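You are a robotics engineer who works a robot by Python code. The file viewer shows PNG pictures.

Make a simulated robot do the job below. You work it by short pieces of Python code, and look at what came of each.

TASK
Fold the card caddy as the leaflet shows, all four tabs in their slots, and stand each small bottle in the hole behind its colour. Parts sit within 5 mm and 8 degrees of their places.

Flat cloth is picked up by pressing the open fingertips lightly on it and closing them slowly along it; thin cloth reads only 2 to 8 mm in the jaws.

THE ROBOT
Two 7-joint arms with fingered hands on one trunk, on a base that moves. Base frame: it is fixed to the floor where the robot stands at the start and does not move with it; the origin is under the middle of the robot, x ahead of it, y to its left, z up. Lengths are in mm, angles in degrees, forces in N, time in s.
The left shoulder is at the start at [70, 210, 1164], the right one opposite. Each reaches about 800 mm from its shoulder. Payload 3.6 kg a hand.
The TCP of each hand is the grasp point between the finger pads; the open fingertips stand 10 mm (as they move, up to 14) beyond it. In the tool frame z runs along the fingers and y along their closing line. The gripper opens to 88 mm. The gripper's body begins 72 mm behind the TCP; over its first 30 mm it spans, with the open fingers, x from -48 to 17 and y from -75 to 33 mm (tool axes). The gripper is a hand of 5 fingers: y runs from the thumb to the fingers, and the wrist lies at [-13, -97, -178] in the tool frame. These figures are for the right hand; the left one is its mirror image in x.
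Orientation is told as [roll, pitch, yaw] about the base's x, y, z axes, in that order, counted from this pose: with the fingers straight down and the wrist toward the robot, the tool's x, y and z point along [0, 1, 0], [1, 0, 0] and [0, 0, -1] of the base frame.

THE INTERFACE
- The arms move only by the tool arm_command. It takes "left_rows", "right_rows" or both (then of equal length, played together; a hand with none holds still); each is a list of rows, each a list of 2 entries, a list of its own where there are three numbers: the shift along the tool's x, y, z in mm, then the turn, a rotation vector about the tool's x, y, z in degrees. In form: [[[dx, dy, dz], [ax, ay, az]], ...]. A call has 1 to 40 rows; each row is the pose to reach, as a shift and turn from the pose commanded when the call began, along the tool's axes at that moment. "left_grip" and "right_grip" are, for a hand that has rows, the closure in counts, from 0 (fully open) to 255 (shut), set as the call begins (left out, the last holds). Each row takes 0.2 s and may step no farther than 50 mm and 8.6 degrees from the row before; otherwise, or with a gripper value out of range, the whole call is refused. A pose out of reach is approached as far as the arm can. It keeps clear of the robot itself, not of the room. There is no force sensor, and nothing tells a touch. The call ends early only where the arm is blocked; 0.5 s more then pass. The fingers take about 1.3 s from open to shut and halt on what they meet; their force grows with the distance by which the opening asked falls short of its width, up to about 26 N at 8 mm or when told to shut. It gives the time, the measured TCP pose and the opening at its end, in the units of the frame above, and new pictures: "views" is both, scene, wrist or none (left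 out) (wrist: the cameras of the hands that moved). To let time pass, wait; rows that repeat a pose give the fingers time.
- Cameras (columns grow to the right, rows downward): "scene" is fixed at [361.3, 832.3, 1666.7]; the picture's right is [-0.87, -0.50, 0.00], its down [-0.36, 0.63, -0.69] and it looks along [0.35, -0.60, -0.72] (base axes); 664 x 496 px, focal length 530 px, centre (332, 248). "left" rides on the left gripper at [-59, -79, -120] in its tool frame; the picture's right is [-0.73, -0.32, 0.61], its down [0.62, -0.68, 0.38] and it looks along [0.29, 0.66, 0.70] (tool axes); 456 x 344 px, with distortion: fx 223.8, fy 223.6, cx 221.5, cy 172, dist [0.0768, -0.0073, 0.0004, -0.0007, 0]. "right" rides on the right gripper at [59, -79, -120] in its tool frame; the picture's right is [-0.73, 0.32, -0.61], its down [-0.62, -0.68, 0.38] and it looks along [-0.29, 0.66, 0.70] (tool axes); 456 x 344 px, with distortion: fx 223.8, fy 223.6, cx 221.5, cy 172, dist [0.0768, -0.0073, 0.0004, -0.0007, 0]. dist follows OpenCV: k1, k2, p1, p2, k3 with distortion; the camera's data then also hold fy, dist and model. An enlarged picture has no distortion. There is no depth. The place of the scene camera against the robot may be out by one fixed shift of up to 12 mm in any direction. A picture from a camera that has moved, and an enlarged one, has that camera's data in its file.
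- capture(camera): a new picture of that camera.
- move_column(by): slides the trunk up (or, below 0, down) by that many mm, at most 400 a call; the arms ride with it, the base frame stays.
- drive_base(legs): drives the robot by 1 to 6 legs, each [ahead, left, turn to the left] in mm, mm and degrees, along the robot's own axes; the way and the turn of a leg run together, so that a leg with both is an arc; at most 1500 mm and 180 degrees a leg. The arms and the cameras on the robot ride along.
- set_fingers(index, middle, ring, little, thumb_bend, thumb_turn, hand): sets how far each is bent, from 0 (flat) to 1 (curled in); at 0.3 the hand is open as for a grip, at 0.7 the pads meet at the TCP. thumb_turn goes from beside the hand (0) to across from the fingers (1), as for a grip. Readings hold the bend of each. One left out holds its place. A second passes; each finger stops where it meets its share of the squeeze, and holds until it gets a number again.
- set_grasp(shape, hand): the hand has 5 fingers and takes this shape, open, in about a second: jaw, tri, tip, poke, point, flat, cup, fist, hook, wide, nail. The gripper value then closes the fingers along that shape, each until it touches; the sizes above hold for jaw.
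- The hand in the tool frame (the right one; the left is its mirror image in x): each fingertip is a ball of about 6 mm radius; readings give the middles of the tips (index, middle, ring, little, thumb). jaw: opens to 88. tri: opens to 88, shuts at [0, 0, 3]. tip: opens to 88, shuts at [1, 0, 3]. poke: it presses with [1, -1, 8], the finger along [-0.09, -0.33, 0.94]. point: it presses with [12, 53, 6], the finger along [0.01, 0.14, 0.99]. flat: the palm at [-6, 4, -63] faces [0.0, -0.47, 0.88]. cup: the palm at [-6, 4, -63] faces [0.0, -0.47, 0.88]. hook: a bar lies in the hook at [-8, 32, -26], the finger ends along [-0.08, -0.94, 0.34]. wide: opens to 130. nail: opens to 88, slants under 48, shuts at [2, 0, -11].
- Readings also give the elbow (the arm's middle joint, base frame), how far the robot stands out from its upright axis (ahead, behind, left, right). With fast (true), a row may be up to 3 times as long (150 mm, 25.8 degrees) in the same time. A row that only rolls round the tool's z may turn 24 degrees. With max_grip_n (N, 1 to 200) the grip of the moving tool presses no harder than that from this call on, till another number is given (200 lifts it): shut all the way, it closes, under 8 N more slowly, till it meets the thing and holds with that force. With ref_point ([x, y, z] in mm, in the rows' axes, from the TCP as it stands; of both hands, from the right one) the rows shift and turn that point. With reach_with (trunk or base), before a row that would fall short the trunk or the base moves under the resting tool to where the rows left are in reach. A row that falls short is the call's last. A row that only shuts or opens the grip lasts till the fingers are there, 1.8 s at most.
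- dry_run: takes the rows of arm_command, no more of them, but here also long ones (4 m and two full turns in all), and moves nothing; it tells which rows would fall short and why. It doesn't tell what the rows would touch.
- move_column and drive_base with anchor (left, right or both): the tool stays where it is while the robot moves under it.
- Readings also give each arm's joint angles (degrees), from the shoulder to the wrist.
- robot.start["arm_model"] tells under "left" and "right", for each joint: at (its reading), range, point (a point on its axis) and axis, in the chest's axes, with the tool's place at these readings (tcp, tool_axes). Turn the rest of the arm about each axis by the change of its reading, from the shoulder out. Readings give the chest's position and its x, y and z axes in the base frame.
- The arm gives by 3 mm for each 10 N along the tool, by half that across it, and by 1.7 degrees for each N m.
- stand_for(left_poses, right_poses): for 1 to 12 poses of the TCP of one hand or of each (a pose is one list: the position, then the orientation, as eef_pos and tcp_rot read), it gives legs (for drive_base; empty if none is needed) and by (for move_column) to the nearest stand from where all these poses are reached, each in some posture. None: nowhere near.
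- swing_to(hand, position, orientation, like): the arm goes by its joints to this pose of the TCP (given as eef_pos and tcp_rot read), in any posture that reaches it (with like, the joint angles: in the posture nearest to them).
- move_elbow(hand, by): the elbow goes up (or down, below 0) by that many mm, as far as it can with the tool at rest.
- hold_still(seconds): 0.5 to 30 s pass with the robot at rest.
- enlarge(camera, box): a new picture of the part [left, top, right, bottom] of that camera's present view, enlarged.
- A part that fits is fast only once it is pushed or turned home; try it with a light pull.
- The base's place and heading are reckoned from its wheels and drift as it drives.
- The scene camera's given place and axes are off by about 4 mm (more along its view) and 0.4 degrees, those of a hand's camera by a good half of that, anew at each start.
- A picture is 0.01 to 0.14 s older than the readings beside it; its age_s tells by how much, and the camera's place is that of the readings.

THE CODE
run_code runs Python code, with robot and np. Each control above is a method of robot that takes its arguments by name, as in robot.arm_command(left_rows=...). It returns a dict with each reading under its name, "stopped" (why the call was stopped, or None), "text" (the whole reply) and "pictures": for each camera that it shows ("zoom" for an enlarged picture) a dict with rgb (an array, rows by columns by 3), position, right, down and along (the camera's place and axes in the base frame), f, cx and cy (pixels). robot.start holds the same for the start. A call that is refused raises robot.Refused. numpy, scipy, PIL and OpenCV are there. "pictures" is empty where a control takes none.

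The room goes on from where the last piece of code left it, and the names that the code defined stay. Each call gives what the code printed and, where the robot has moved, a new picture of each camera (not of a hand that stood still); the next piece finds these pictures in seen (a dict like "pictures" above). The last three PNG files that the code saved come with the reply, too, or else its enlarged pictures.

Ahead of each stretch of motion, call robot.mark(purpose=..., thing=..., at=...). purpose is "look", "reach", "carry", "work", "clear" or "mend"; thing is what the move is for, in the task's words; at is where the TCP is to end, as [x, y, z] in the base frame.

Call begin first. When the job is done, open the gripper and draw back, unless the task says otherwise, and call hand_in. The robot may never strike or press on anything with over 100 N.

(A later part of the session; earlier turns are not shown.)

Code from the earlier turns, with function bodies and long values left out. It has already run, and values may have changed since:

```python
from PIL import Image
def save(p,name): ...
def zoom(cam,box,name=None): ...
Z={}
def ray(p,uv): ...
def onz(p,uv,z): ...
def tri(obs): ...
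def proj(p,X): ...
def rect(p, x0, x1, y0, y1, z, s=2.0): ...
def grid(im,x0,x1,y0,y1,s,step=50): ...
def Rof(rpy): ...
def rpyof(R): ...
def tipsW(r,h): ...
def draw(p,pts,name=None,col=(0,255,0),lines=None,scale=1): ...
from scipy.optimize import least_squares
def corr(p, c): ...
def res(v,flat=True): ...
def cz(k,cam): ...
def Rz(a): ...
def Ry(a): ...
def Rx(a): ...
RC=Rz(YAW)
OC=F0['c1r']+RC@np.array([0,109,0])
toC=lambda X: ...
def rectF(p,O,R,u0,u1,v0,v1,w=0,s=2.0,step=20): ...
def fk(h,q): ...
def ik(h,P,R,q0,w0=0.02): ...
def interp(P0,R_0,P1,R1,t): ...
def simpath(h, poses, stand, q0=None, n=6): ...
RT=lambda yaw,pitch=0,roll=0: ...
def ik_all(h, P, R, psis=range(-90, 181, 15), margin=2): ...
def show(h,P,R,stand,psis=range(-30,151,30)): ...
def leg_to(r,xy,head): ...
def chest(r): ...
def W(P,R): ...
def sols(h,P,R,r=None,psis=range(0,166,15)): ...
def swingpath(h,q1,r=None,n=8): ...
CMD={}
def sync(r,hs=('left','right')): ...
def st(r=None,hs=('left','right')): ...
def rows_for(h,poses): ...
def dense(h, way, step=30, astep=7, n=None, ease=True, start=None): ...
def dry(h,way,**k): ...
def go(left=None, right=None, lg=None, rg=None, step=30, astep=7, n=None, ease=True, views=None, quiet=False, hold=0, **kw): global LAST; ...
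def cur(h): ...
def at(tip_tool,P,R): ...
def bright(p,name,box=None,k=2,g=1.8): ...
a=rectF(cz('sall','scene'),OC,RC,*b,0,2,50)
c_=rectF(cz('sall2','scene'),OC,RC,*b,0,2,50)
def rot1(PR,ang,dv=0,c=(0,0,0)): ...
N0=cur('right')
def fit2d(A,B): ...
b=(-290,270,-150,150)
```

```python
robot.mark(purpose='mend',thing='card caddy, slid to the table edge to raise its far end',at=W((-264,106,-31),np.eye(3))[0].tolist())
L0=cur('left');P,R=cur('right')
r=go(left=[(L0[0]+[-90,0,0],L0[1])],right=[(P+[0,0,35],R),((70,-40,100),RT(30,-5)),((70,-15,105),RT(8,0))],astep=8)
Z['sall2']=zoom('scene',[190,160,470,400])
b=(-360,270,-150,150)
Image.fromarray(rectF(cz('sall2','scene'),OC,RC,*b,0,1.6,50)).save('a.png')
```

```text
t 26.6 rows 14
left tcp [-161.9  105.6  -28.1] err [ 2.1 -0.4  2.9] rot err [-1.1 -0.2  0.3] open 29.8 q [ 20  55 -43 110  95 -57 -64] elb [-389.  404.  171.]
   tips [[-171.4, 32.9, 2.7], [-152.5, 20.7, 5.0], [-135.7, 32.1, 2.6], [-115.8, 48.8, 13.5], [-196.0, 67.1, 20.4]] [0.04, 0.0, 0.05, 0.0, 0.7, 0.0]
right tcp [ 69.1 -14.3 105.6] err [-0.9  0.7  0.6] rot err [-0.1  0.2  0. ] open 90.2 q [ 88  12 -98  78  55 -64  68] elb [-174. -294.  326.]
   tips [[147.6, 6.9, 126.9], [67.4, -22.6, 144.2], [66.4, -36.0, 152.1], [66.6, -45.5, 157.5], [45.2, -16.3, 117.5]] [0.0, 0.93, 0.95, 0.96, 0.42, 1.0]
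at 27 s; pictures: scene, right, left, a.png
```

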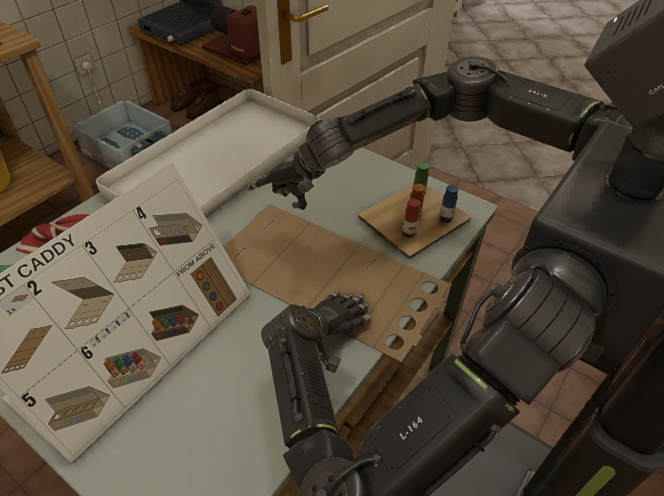

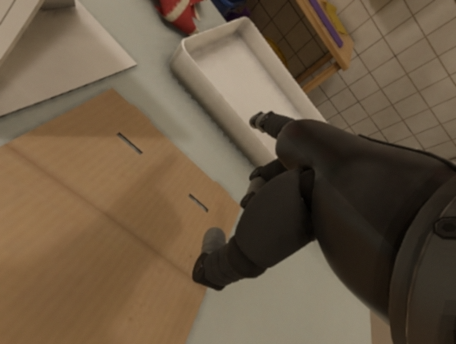

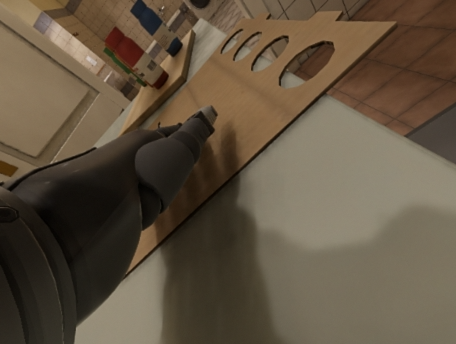

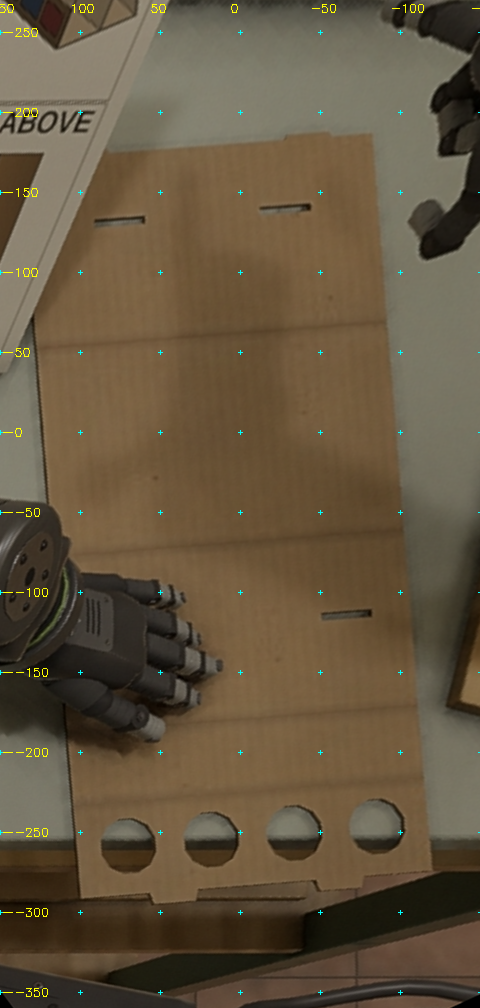

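```python
robot.mark(purpose='reach',thing='far edge of the card caddy',at=W((170,20,5),np.eye(3))[0].tolist())
r=robot.set_grasp(shape='hook',hand='right');LAST=r
st();print(r['right_fingertips'],r['right_opening'])
Z['s6']=zoom('scene',[250,120,360,220],'a.png')
Z['r9']=zoom('right',[150,60,400,260],'b.png')
```

```text
left tcp [-162.4  106.2  -27.6] err [1.6 0.2 3.4] rot err [-0.8 -0.   0.1] open 30.1 q [ 20  55 -43 110  95 -58 -64] elb [-389.  404.  170.]
   tips [[-170.9, 33.0, 4.3], [-154.0, 21.7, 5.7], [-143.6, 29.8, 9.3], [-116.4, 49.0, 13.6], [-196.5, 67.6, 20.8]] [0.03, 0.0, 0.0, 0.0, 0.7, 0.0]
right tcp [ 68.9 -14.2 105.5] err [-1.1  0.8  0.5] rot err [-0.2  0.1  0.1] open 39.8 q [ 88  12 -98  78  55 -64  68] elb [-174. -294.  326.]
   tips [[96.1, -3.3, 118.4], [101.9, -18.3, 115.2], [100.3, -33.6, 117.8], [95.5, -50.1, 129.6], [102.9, 32.3, 140.4]] [0.58, 0.52, 0.55, 0.63, 0.75, 0.17]
[[6.9, 28.4, -13.0], [-8.7, 32.1, -9.7], [-23.7, 28.3, -12.3], [-39.4, 21.2, -24.0], [41.1, 40.1, -35.1]] 39.8
at 28 s; pictures: scene, right, a.png, b.png
```

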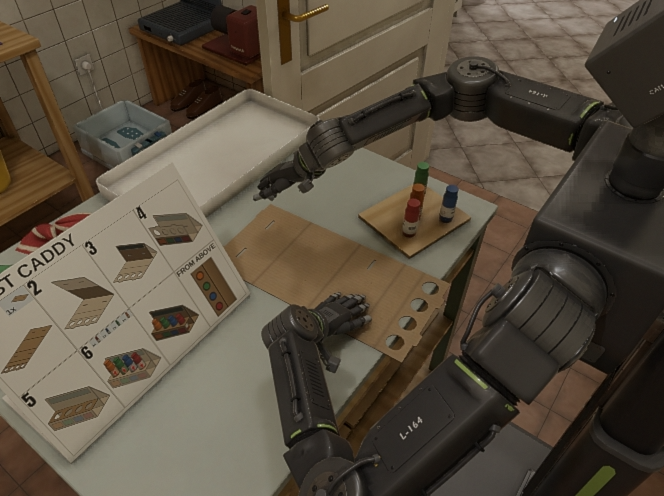

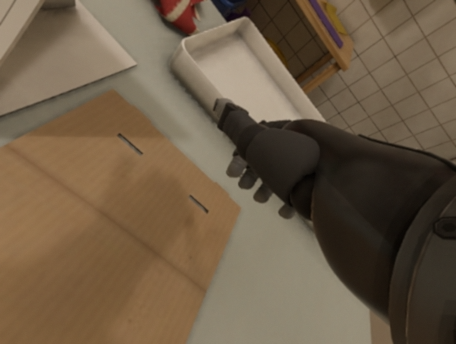

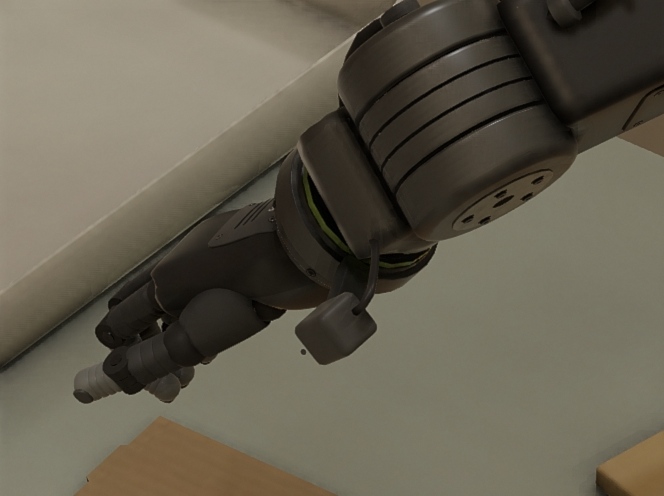

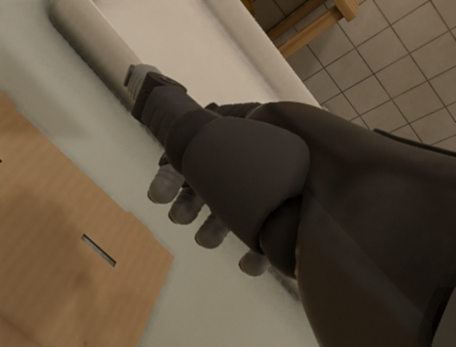

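```python
mid=np.array([-8.7,32.1,-9.7])
RH=RT(4,-5)
tg=at(mid,(194,-28,6.5),RH);print(tg[0])
way=[at(mid,(185,-28,60),RH),at(mid,(194,-28,25),RH),tg]
r=dry('right',[W(*x) for x in way])
print([(psi,np.round(q).astype(int).tolist()) for psi,q,E in sols('right',*tg) if q[5]<0])
print([toC(onz(cz('r9','right'),uv,OC[2])) for uv in [(173,257),(0,94)]])
```

```text
[162.34 -21.49  -5.96]
every row is in reach
right fingertips at the last pose, as now bent (base frame): [[973.0, 150.0, 833.0], [976.0, 134.0, 829.0], [971.0, 119.0, 832.0], [963.0, 103.0, 842.0], [985.0, 183.0, 856.0]]
[(0, [60, -20, -11, 21, -17, -44, 26]), (15, [61, -17, -25, 21, -5, -44, 30]), (30, [63, -15, -40, 21, 7, -44, 34]), (45, [65, -13, -54, 21, 19, -44, 38]), (60, [67, -12, -68, 21, 31, -43, 42]), (75, [70, -11, -82, 21, 43, -41, 45]), (90, [72, -11, -97, 21, 55, -39, 48]), (105, [75, -12, -111, 21, 68, -36, 50]), (120, [77, -13, -125, 21, 82, -34, 51]), (135, [79, -15, -139, 21, 97, -31, 51])]
[array([184.53, -84.92,   0.  ]), array([172.09,  94.23,   0.  ])]
at 28 s; pictures: scene
```

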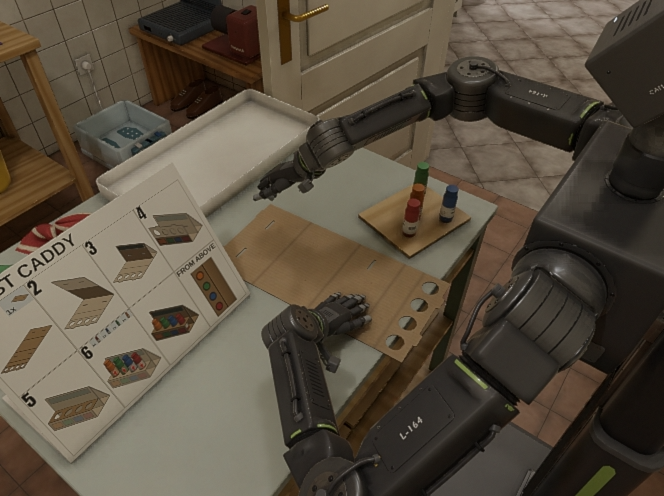

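```python
r=go(right=way,step=22,quiet=True);st(r,('right',))
L0=cur('left');H0=cur('right')
robot.mark(purpose='mend',thing='card caddy, slid to the table edge to raise its far end',at=W(L0[0]+[-101,0,0],np.eye(3))[0].tolist())
r=go(left=[(L0[0]+[-101,0,0.5],L0[1])],right=[(H0[0]+[-109,-3,0],H0[1])],n=10)
Z['sall2']=zoom('scene',[200,170,500,420])
b=(-440,150,-170,170)
Image.fromarray(rectF(cz('sall2','scene'),OC,RC,*b,0,1.6,50)).save('a.png')
Z['r9']=zoom('right',[150,100,330,240],'b.png')
```

```text
right tcp [161.8 -20.8  -6.1] err [-0.5  0.7 -0.1] rot err [-0.   0.1  0.3] open 39.8 q [ 74  -8 -99  28  54 -41  53] elb [-189. -185.  255.]
   tips [[188.0, -12.1, 9.9], [192.4, -27.9, 4.5], [188.0, -42.7, 9.3], [180.2, -58.2, 20.6], [195.9, 22.6, 32.2]] [0.59, 0.52, 0.58, 0.67, 0.77, 0.14]
t 33.3 rows 10
left tcp [-264.7  105.6  -28.8] err [ 0.3 -0.4  1.7] rot err [-0.5  0.2  0.2] open 30.8 q [  6  69 -45 129  89 -43 -58] elb [-435.  446.  216.]
   tips [[-272.2, 31.6, 1.5], [-256.1, 21.3, 4.9], [-235.0, 26.1, 9.8], [-218.5, 48.2, 11.9], [-298.6, 66.7, 19.5]] [0.03, 0.0, 0.0, 0.0, 0.7, 0.0]
right tcp [ 52.1 -23.8  -5.4] err [-1.2  0.7  0.6] rot err [-0.   0.1  0.2] open 39.7 q [ 72  13 -98  79  32 -63  81] elb [-188. -299.  240.]
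   tips [[78.3, -15.2, 10.6], [82.7, -31.0, 5.2], [78.3, -45.8, 10.0], [70.5, -61.3, 21.3], [86.3, 19.5, 32.9]] [0.59, 0.53, 0.58, 0.67, 0.77, 0.14]
at 33 s; pictures: scene, right, left, a.png, b.png
```

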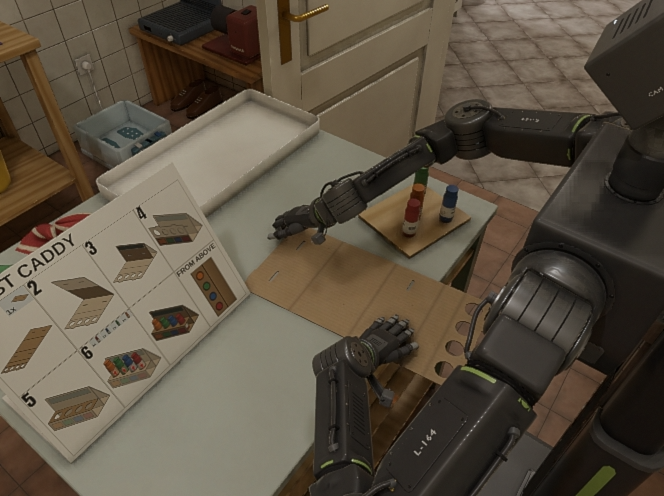

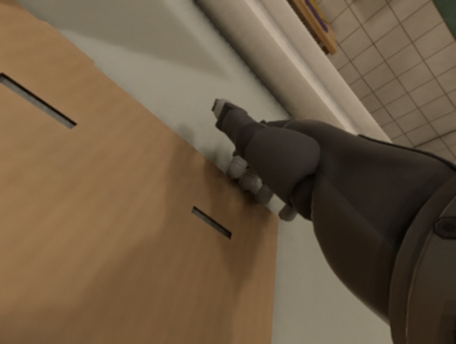

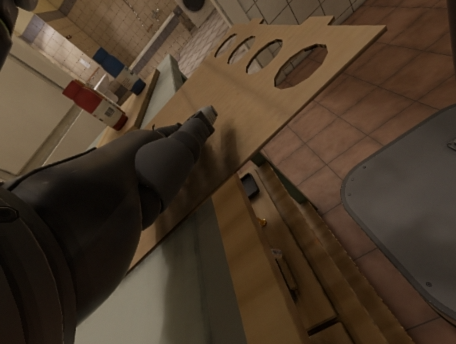

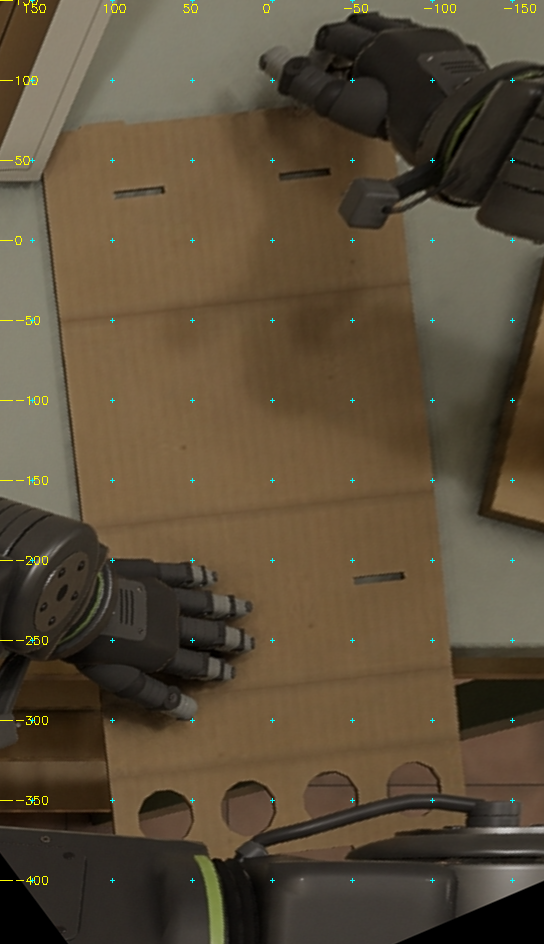

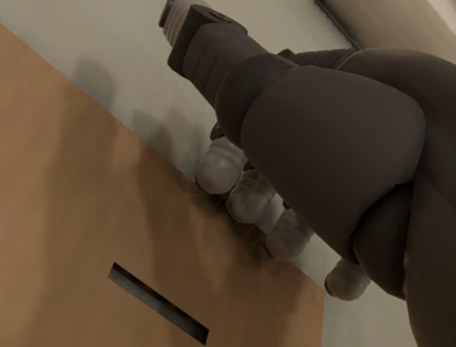

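```python
r=robot.set_fingers(little=0.05,thumb_bend=0.15,thumb_turn=0.0,hand='right');LAST=r
L0=cur('left');H0=cur('right');piv=(-254,0,-2)
robot.mark(purpose='work',thing='card caddy, rocked over the table edge',at=W(*rot1(L0,7,c=piv))[0].tolist())
RH2=RT(6,0)
h1=(H0[0]+[15,4,2],H0[1]);h2=at(mid,(95,15,9),RH2)
Lw=[L0]*3+[rot1(L0,a,c=piv) for a in (0.5,1.5,3,4.5,5.7,6.6,7)]
Rw_=[interp(*H0,*h1,t) for t in (0.3,0.7,1)]+[interp(*h1,*h2,t) for t in (0.12,0.3,0.5,0.7,0.87,0.97,1)]
def play(left=None,right=None,lg=None,rg=None,quiet=False,**kw):
    global LAST
    D={h:[W(*x) for x in w] for h,w in (('left',left),('right',right)) if w}
    a={h+'_rows':rows_for(h,d) for h,d in D.items()}
    if lg is not None: a['left_grip']=int(lg)
    if rg is not None: a['right_grip']=int(rg)
    r=robot.arm_command(**a,**kw);LAST=r
    for h in D: CMD[h]=D[h][-1]
    if r['stopped']: print('STOPPED',r['stopped'])
    if not quiet: print('t',r['time']);st(r,tuple(D))
    return r
r=play(Lw,Rw_);print(r['right_fingertips'])
Z['r9']=zoom('right',[100,40,380,260],'a.png')
Z['s6']=zoom('scene',[225,190,425,340],'b.png')
```

```text
t 37.4
left tcp [-260.7  104.6  -30.1] err [ 0.7 -1.4  1.5] rot err [-0.8  0.3 -0.2] open 30.3 q [  3  71 -45 131  84 -36 -60] elb [-443.  449.  222.]
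   tips [[-272.7, 30.7, -0.1], [-256.3, 19.6, 4.3], [-236.2, 25.2, 12.2], [-220.0, 47.2, 16.1], [-300.3, 66.2, 14.0]] [0.03, 0.0, 0.0, 0.0, 0.7, 0.0]
right tcp [62.3 19.9 -1.2] err [ 0.1 -0.4 -0.5] rot err [ 0.  -0.2 -0.1] open 104.6 q [ 72   3 -95  66  40 -62  71] elb [-184. -249.  245.]
   tips [[89.4, 29.4, 12.6], [93.9, 13.7, 6.9], [90.3, -1.2, 12.2], [127.4, -18.6, 26.4], [18.5, 106.9, 71.7]] [0.59, 0.53, 0.58, 0.04, 0.13, 0.03]
[[6.7, 28.0, -13.7], [-9.4, 30.8, -8.0], [-23.8, 25.7, -13.3], [-44.9, 60.9, -27.4], [91.1, -34.4, -73.0]]
at 37 s; pictures: scene, right, left, a.png, b.png
```

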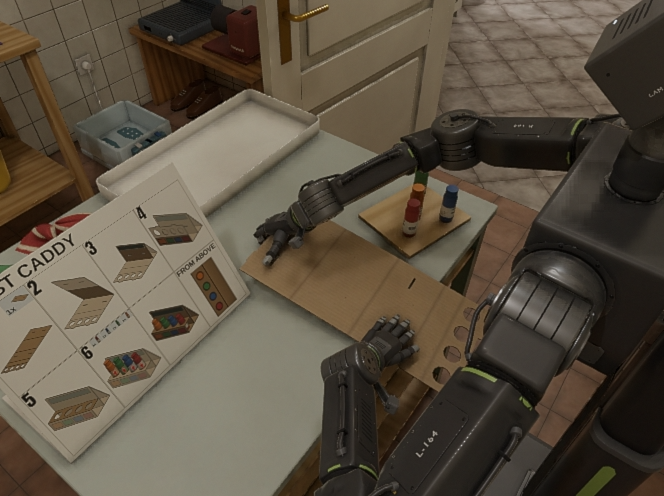

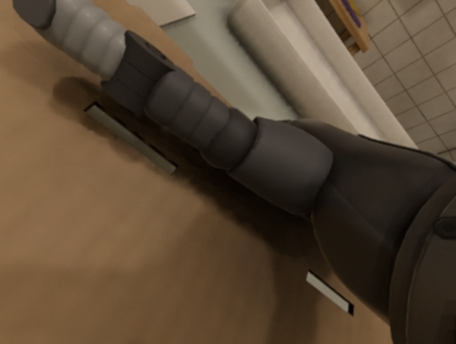

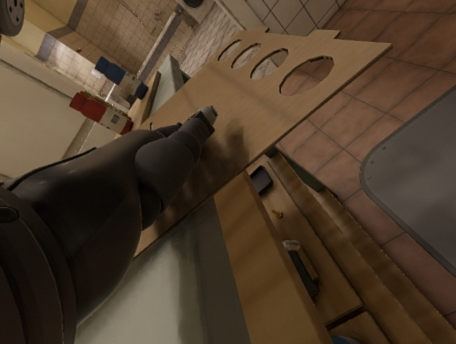

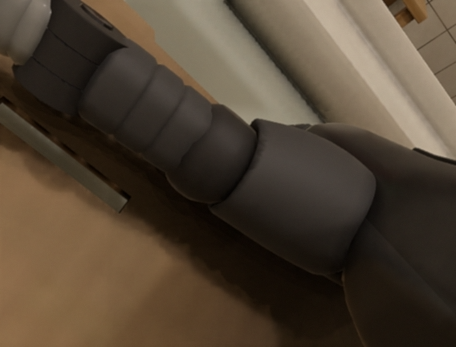

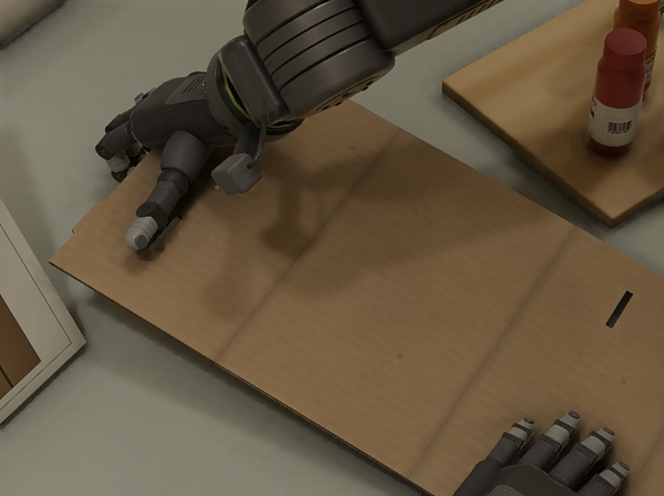

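```python
def onplane(p,uv,P0,n):
    o,d=ray(p,uv);o=toC(o);d=d@RC;n=np.array(n,float);return o+d*((np.array(P0,float)-o)@n)/(d@n)
Ps=cz('s6','scene')
for tilt in (6,8,10):
    n=Ry(-tilt)@[0,0,1]
    print(tilt,[np.round(onplane(Ps,uv,(-254,0,0),n),1) for uv in [(50,262),(217,361),(400,129),(574,224),(410,476)]])
Pp=cz('sall2','scene')
```

```text
6 [array([ 75.1, 131.9,  34.6]), array([-48.5, 122.1,  21.6]), array([ -22.3, -100.6,   24.3]), array([-155. , -108.6,   10.4]), array([-181.8,  112. ,    7.6])]
8 [array([ 67.7, 137.9,  45.2]), array([-52.1, 126. ,  28.4]), array([-26.7, -94.1,  31.9]), array([-156.3, -105.8,   13.7]), array([-182.7,  113.4,   10. ])]
10 [array([ 60.5, 143.8,  55.5]), array([-55.7, 129.8,  35. ]), array([-31. , -87.9,  39.3]), array([-157.7, -103.1,   17. ]), array([-183.6,  114.8,   12.4])]
at 37 s; pictures: none, as the robot has not moved
```

```python
H0=cur('right');L1=cur('left')
h1=(H0[0]+[-22,-2,14],H0[1]);h2=(H0[0]+[-26,-2.5,20],H0[1])
robot.mark(purpose='reach',thing='far edge of the card caddy',at=W(*h2)[0].tolist())
Lw=[L1]*3+[rot1(L0,a,c=piv) for a in (6.3,5,3.5,2,0.7,0)]
Rw_=[interp(*H0,*h1,t) for t in (0.25,0.65,1)]+[interp(*h1,*h2,t) for t in (0.4,0.7,0.9,1,1,1)]
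r=play(Lw,Rw_);print(r['right_fingertips'])
Z['r9']=zoom('right',[100,40,380,260],'a.png')
Z['s6']=zoom('scene',[225,190,425,340],'b.png')
```

```text
t 39.8
left tcp [-265.4  107.1  -30.3] err [-0.4  1.1  0.2] rot err [-0.3  0.2 -0.1] open 28.9 q [  6  69 -45 129  89 -43 -58] elb [-436.  443.  214.]
   tips [[-276.0, 34.5, -1.1], [-257.0, 19.8, 6.9], [-236.7, 27.7, 8.0], [-219.4, 49.9, 11.0], [-299.5, 68.3, 17.9]] [0.05, 0.0, 0.0, 0.0, 0.7, 0.0]
right tcp [36.4 18.9 19.5] err [0.3 1.1 0.2] rot err [ 0.  -0.2 -0.1] open 104.6 q [ 75   7 -96  77  40 -67  76] elb [-181. -266.  257.]
   tips [[63.5, 28.5, 33.3], [68.0, 12.7, 27.6], [64.4, -2.1, 32.9], [101.7, -20.8, 47.1], [-7.4, 106.0, 92.4]] [0.59, 0.53, 0.58, 0.06, 0.13, 0.03]
[[6.7, 28.0, -13.7], [-9.4, 30.8, -8.0], [-23.8, 25.7, -13.3], [-46.2, 60.9, -27.4], [91.1, -34.4, -73.0]]
at 40 s; pictures: scene, right, left, a.png, b.png
```

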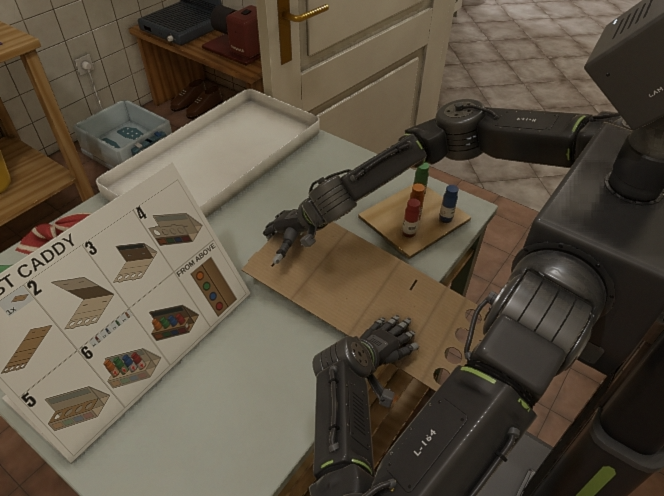

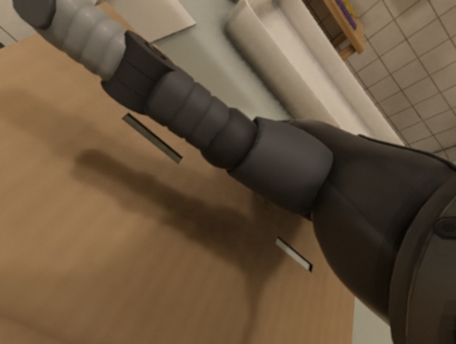

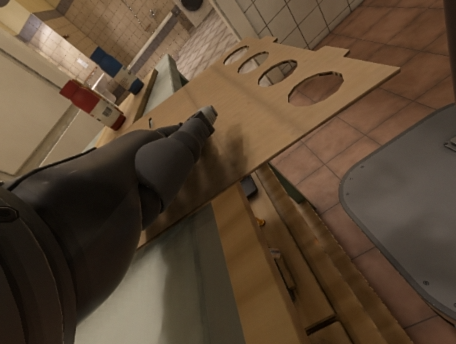

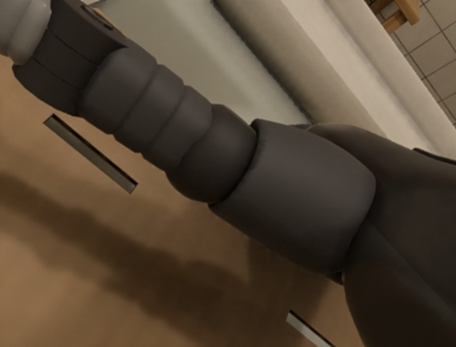

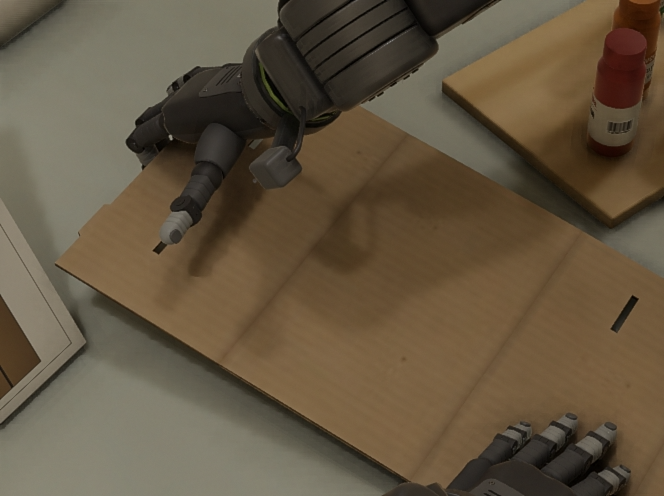

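```python
H0=cur('right');L1=cur('left')
La=rot1((L1[0]+[2,0,-2],L1[1]),2*-1,c=(-256,0,0))
Lb=(La[0]+[58,0,0],La[1])
Hb=(H0[0]+[48,-16,0],RT(3,0))
robot.mark(purpose='carry',thing='card caddy, back onto the table',at=W(La[0]+[115,0,0],La[1])[0].tolist())
ts=(0.05,0.17,0.35,0.55,0.75,0.92,1)
r=play([interp(*L1,*La,0.6),La]+[interp(*La,*Lb,t) for t in ts],[H0,H0]+[interp(*H0,*Hb,t) for t in ts])
Z['s6']=zoom('scene',[215,180,435,345],'b.png')
b=(-400,170,-170,170)
Z['sall2']=zoom('scene',[200,170,500,420])
Image.fromarray(rectF(cz('sall2','scene'),OC,RC,*b,0,1.6,50)).save('a.png')
```

```text
t 42.3
left tcp [-207.3  105.2  -29.7] err [-1.2 -0.8  2.5] rot err [-1.2 -0.1 -0.4] open 27.2 q [ 15  60 -44 117  95 -54 -61] elb [-408.  420.  184.]
   tips [[-221.2, 32.4, 3.1], [-205.9, 21.2, 4.2], [-177.9, 26.2, 9.0], [-160.4, 48.4, 11.2], [-240.1, 67.3, 20.0]] [0.02, 0.0, 0.0, 0.0, 0.7, 0.0]
right tcp [82.9  2.9 20.8] err [-1.3  1.1  1.5] rot err [ 0.1  0.1 -0. ] open 104.5 q [ 75   4 -93  64  43 -62  70] elb [-180. -250.  258.]
   tips [[110.5, 11.1, 34.5], [114.2, -4.8, 28.7], [109.8, -19.5, 34.0], [146.2, -40.1, 48.0], [43.9, 92.0, 94.0]] [0.59, 0.53, 0.58, 0.06, 0.13, 0.03]
at 42 s; pictures: scene, right, left, b.png, a.png
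```

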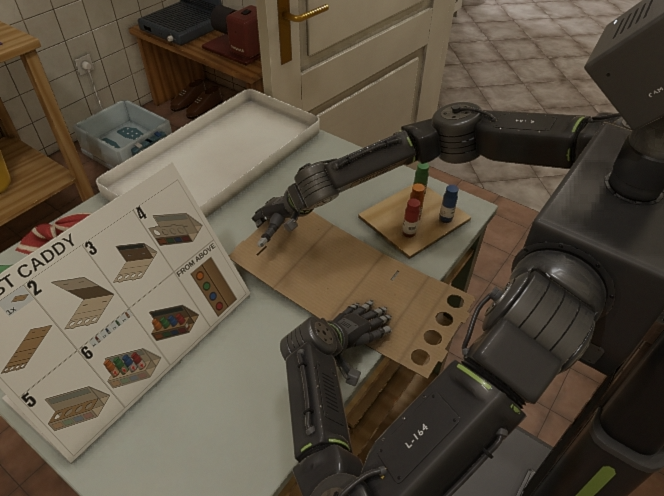

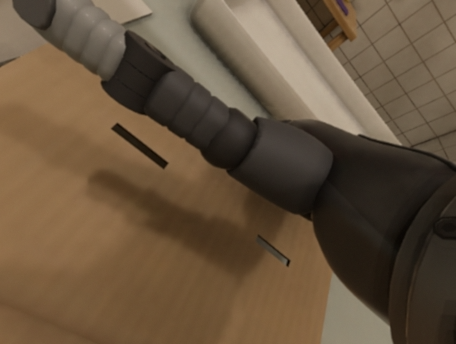

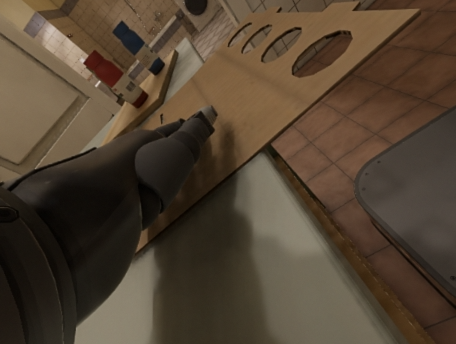

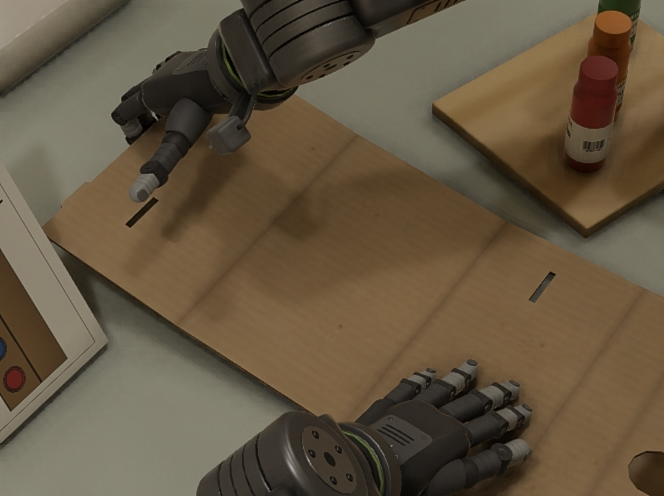

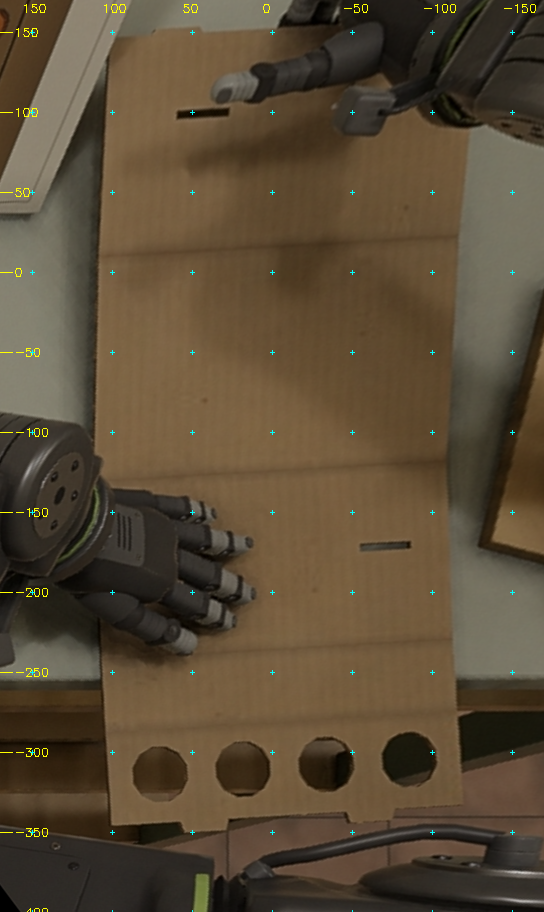

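```python
H0=cur('right');L1=cur('left')
Lb=(L1[0]+[68,0,0],L1[1]);Hb=(H0[0]+[48,-12,2],RT(1,0))
r=go(left=[Lb],right=[Hb],n=7)
b=(-350,220,-170,170)
Z['sall2']=zoom('scene',[190,160,480,400])
Image.fromarray(rectF(cz('sall2','scene'),OC,RC,*b,0,2,50)).save('a.png')
Z['s6']=zoom('scene',[200,150,340,270],'b.png')
```

```text
t 44.3 rows 7
left tcp [-139.4  104.6  -29. ] err [-1.2 -1.4  3.2] rot err [-1.5 -0.2 -0.9] open 27.4 q [ 25  51 -44 103  97 -62 -65] elb [-366.  391.  162.]
   tips [[-153.8, 31.8, 3.3], [-128.0, 20.2, 4.7], [-108.9, 24.4, 12.9], [-93.0, 47.6, 12.2], [-172.6, 67.2, 20.9]] [0.02, 0.0, 0.0, 0.0, 0.7, 0.0]
right tcp [131.5  -9.   22.5] err [-0.6  1.2  1.2] rot err [-0.   0.4 -0. ] open 105.1 q [ 75  -3 -90  43  48 -56  58] elb [-186. -213.  260.]
   tips [[159.5, -1.8, 36.0], [162.5, -17.8, 30.3], [159.6, -32.3, 35.3], [193.4, -54.1, 49.5], [96.1, 81.5, 95.7]] [0.59, 0.53, 0.57, 0.06, 0.13, 0.03]
at 44 s; pictures: scene, right, left, a.png, b.png
```

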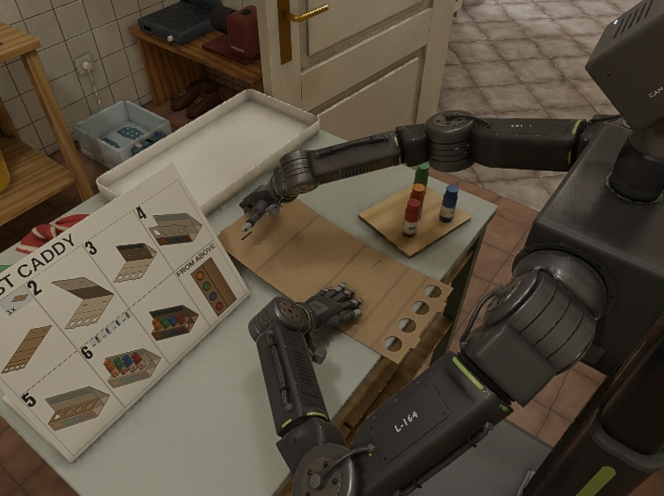

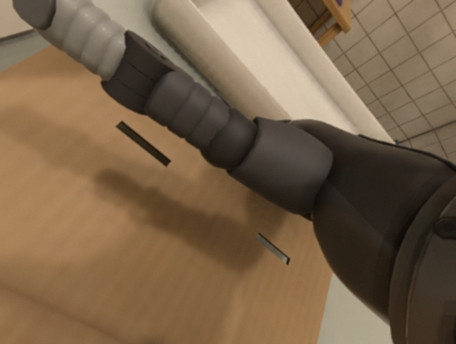

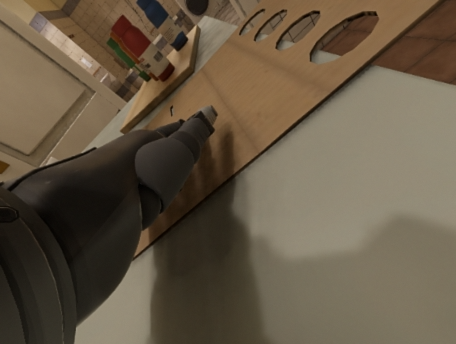

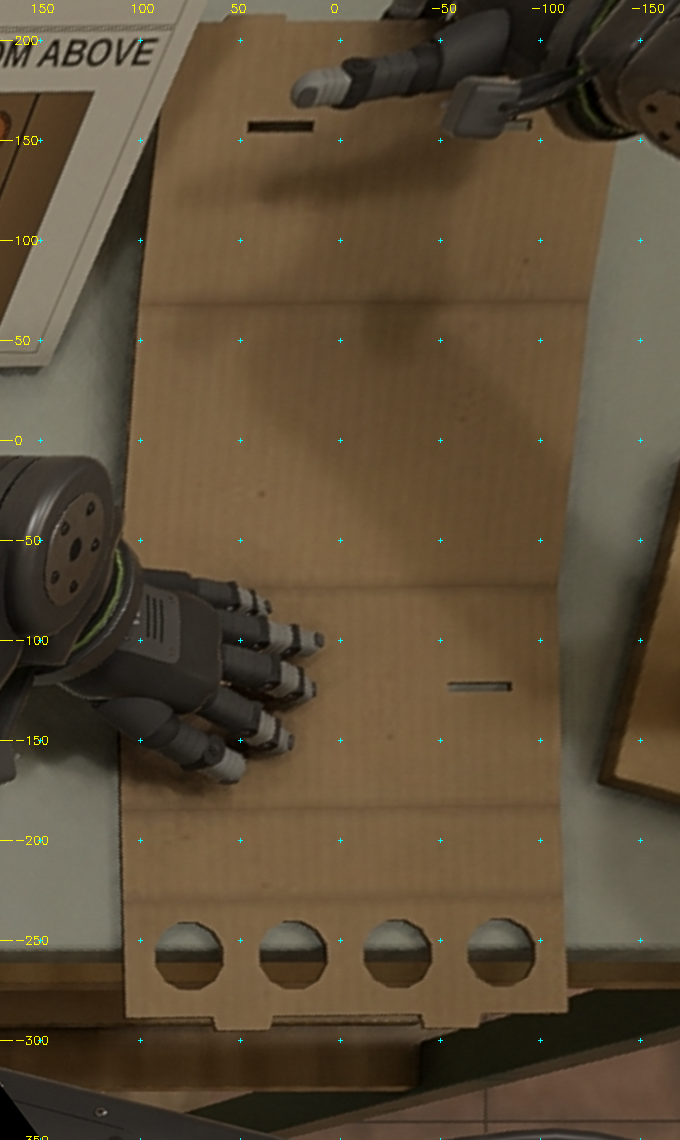

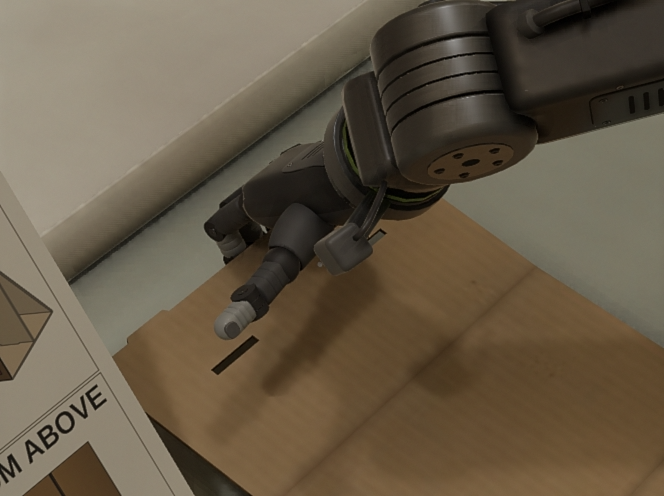

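```python
C1=np.array([-73.5,0,-1.0])
e=lambda a:np.array([np.cos(np.radians(a)),0,np.sin(np.radians(a))])
tipR=np.array([-8.5,27.0,-13.0])   # between index and ring tips
H0=cur('right');b0=H0[0]+H0[1]@tipR;rel=b0-C1;print(b0,np.linalg.norm(rel[[0,2]]),np.degrees(np.arctan2(rel[2],rel[0])))
def ballpose(b,R): return (b-R@tipR,R)
def raise_pose(a,v=None):
    t=np.clip((a-10.5)/92,0,1);s_=235.5-9*t
    b=C1+s_*e(a)+8*e(a-90);b[1]=b0[1]+14*t if v is None else v
    return ballpose(b,RT(1+7*t,-12*t))
def wall_pose(a,th1=103,d=96,v=0,R=None,off=8):
    b=C1+130.5*e(th1)+d*e(a)+off*e(a-90);b[1]=v
    return ballpose(b,R if R is not None else RT(8,-12))
print(raise_pose(10.5)[0],H0[0])
p1=[raise_pose(a) for a in np.linspace(15,103,12)]
p2=[wall_pose(a,v=b0[1]+14) for a in np.linspace(110,185,8)]
r=dry('right',[W(*x) for x in p1+p2],step=30)
for x in (p1[6],p1[-1],p2[3],p2[-1]): print(np.round(x[0]),[(psi,np.round(q).astype(int).tolist()) for psi,q,E in sols('right',*x,psis=range(60,181,15)) if q[5]<0])
```

```text
[159.31 -18.23  34.3 ] 235.47166284617037 8.621819994792883
[132.37 -10.2   21.05] [132.17 -10.2   21.3 ]
every row is in reach
right fingertips at the last pose, as now bent (base frame): [[589.0, 219.0, 950.0], [593.0, 203.0, 946.0], [589.0, 188.0, 949.0], [619.0, 167.0, 971.0], [514.0, 301.0, 995.0]]
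[ 12.  -4. 184.] [(105, [102, 14, -103, 98, 56, -72, 87]), (120, [113, 11, -115, 98, 63, -62, 93]), (135, [122, 5, -127, 98, 69, -52, 99]), (150, [130, -2, -137, 98, 76, -41, 104])]
[-141.    1.  203.] [(135, [131, 6, -117, 130, 61, -70, 125]), (150, [142, -1, -125, 130, 63, -57, 132]), (165, [153, -9, -131, 130, 64, -45, 140]), (180, [163, -18, -135, 130, 62, -33, 150])]
[-198.    1.  173.] [(135, [128, -1, -115, 138, 59, -78, 138]), (150, [140, -7, -120, 138, 61, -65, 146]), (165, [152, -15, -124, 138, 62, -53, 153])]
[-224.    1.  107.] [(150, [132, -19, -126, 138, 53, -72, 160])]
at 44 s; pictures: scene
```

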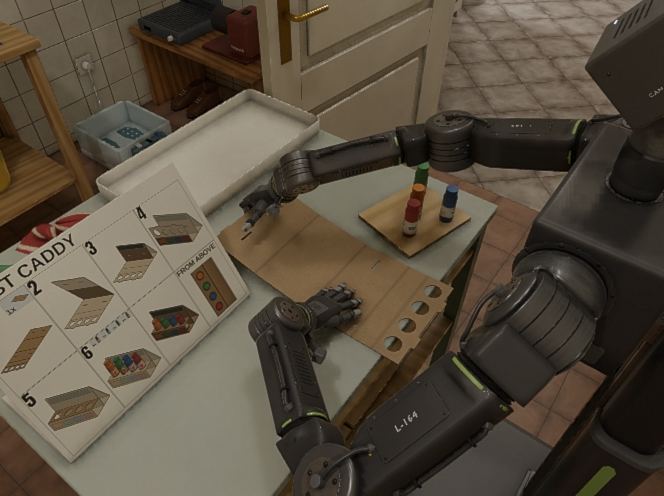

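```python
robot.mark(purpose='work',thing='back of the card caddy',at=W(*raise_pose(100))[0].tolist())
r=go(right=[raise_pose(a) for a in np.linspace(14,80,14)],step=26)
st(r,('left',))
Z['s6']=zoom('scene',[220,110,460,340],'a.png')
```

```text
t 47.6 rows 13
right tcp [-50.7  -2.6 205.6] err [ 0.6 -0.7 -0.1] rot err [-0.   0.3 -0.1] open 105.2 q [ 118   13 -113  113   61  -69  104] elb [-204. -296.  478.]
   tips [[-26.0, 6.8, 223.4], [-20.6, -8.8, 218.2], [-24.1, -23.2, 222.7], [10.0, -42.5, 242.0], [-105.4, 83.1, 272.5]] [0.58, 0.53, 0.58, 0.06, 0.13, 0.03]
left tcp [-138.5  104.6  -30.8] err [-0.3 -1.4  1.4] rot err [-1.2 -0.1 -0.4] open 28.0 q [ 25  51 -44 103  97 -62 -65] elb [-367.  389.  163.]
   tips [[-151.2, 30.3, 2.7], [-128.6, 18.3, 4.6], [-107.3, 24.5, 10.6], [-91.6, 47.8, 10.1], [-171.3, 66.7, 18.9]] [0.02, 0.0, 0.0, 0.0, 0.7, 0.0]
at 48 s; pictures: scene, right, a.png
```

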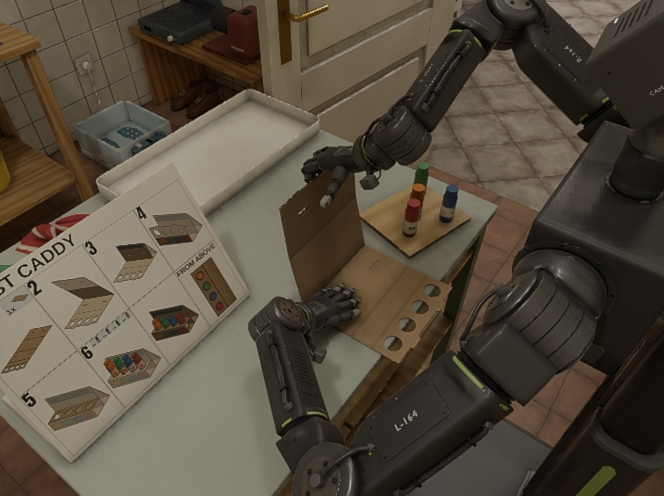

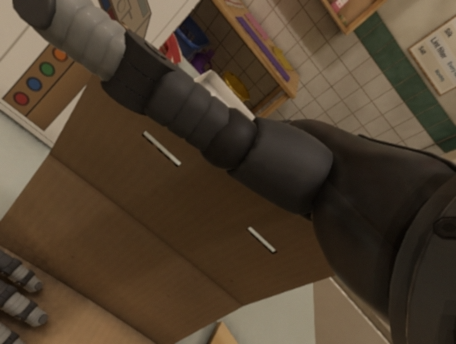

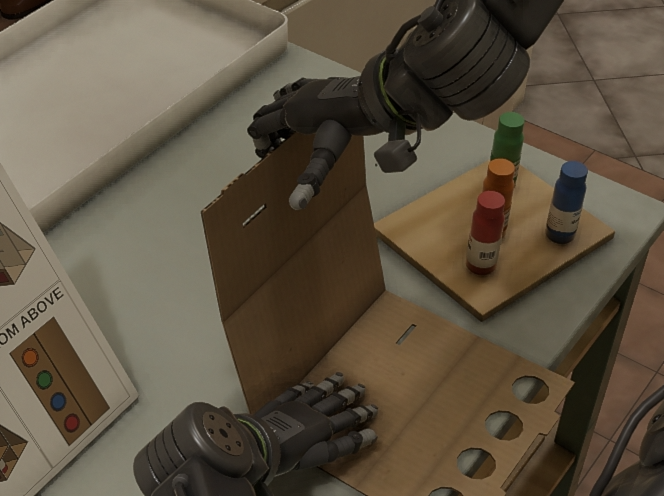

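```python
HW=109.5
def panelpt(m,panel,s_,v,off=0):
    # m=(u0,v0,yaw,th1,th2,th3,th4); panel point s_ mm from its inner crease; off toward the outer side from the mid plane
    u0,v0,yaw,t1,t2,t3,t4=m
    if panel=='base': p=np.array([-s_,0,-off])
    elif panel=='back': p=s_*e(t1)+off*e(t1-90)
    elif panel=='wall': p=130.5*e(t1)+s_*e(t1+t2)+off*e(t1+t2-90)
    elif panel=='front': p=np.array([-110.5,0,0])+s_*e(180-t3)+off*e(270-t3)
    else: p=np.array([-110.5,0,0])+45.5*e(180-t3)+s_*e(180-t3-t4)+off*e(270-t3-t4)
    return Rz(yaw)@(p+[0,v,0])+[u0,v0,-1]
def outlines(m):
    L=[];P=lambda pn,pts,off=0:[W(panelpt(m,pn,s_,v,off),np.eye(3))[0] for s_,v in pts]
    box=lambda a,b,c,d:[(a,c),(b,c),(b,d),(a,d),(a,c)]
    L+=[P('base',box(0,110.5,-HW,HW),-1),P('back',box(0,130.5,-HW,HW)),P('wall',box(0,117.5,-HW,HW)),P('front',box(0,45.5,-HW,HW)),P('shelf',box(0,58,-HW,HW))]
    for sg in (1,-1):
        L+=[P('base',box(48.3,52.7,sg*54,sg*85.5),-1),P('wall',box(72.6,77,sg*36,sg*67.5)),P('wall',box(117.5,120,sg*56,sg*84)),P('shelf',box(58,65,sg*38.5,sg*65.5))]
    for v in (-78,-26,26,78): L.append(P('shelf',[(28.3+17*np.cos(a),v+17*np.sin(a)) for a in np.linspace(0,2*np.pi,13)]))
    return L
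def fitm(obs,m0,free,prior=30):
    m0=np.array(m0,float)
    def f(x):
        m=m0.copy();m[free]=x;o=[]
        for p,uv,pn,s_,v,*off in obs: o+=list(proj(p,W(panelpt(m,pn,s_,v,*off),np.eye(3))[0])[0]-uv)
        return np.r_[o,(x-m0[free])/prior]
    sol=least_squares(f,m0[free]);m=m0.copy();m[free]=sol.x;print('fit',np.round(m,1),'max px',np.round(np.abs(sol.fun).max(),1));return m
Ps=cz('s6','scene')
M=fitm([(Ps,(202,211),'wall',117.5,HW),(Ps,(221,317),'back',130.5,HW),(Ps,(385,290),'base',0,-HW),(Ps,(367,190),'back',130.5,-HW),(Ps,(406,334),'base',50.5,-69.7),(Ps,(530,389),'shelf',28.3,-78),(Ps,(476,463),'shelf',28.3,26)],[-73.5,0,0.8,75,10,0,0],[0,1,2,3,4])
draw(Ps,[],'a.png',lines=outlines(M),scale=1.5);
```

```text
fit [-71.2   0.5   0.9  76.7   7.    0.    0. ] max px 6.5
at 48 s; pictures: a.png
```

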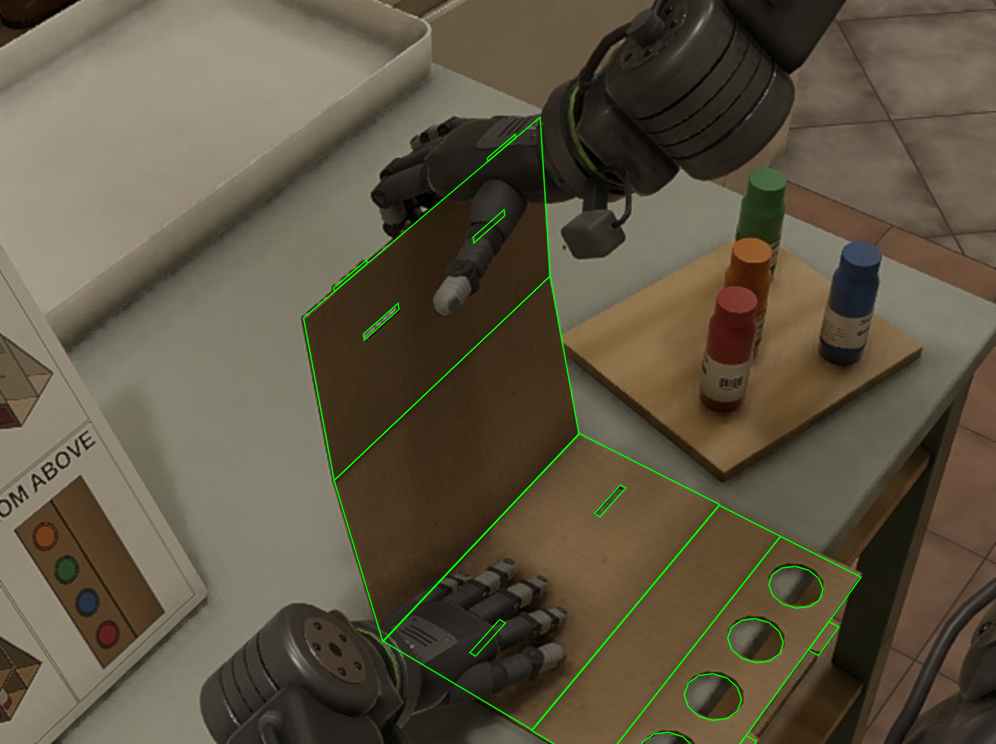

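```python
L1=cur('left');vv=b0[1]+14
robot.mark(purpose='work',thing='back and wall of the card caddy',at=W(*wall_pose(185,v=vv))[0].tolist())
way=[raise_pose(a) for a in np.linspace(85,103,4)]+[wall_pose(a,v=vv+(a-103)*0.3,d=96-(a-103)*0.1) for a in (110,120,130,140)]
r=go(right=way,left=[(L1[0]+[0,0,-2],L1[1])],step=22)
Z['s6']=zoom('scene',[250,130,470,350],'a.png')
```

```text
t 50.0 rows 9
left tcp [-139.2  105.7  -32.2] err [-1.1 -0.3  2. ] rot err [-1.2 -0.3 -0.1] open 30.5 q [ 24  51 -44 103  97 -62 -65] elb [-365.  390.  161.]
   tips [[-147.9, 30.8, 2.9], [-132.0, 18.1, 5.4], [-107.7, 25.8, 9.3], [-92.1, 49.2, 8.8], [-172.0, 67.6, 17.4]] [0.0, 0.0, 0.0, 0.0, 0.7, 0.0]
right tcp [-194.1   12.5  173.6] err [-1.   0.5  0.3] rot err [ 0.  -0.  -0.2] open 105.5 q [ 128   -2 -114  135   61  -78  136] elb [-230. -223.  519.]
   tips [[-169.9, 23.7, 193.4], [-164.6, 7.0, 187.8], [-168.0, -7.5, 192.0], [-134.5, -26.0, 213.1], [-254.8, 96.1, 237.9]] [0.58, 0.53, 0.58, 0.06, 0.13, 0.03]
at 50 s; pictures: scene, right, a.png
```

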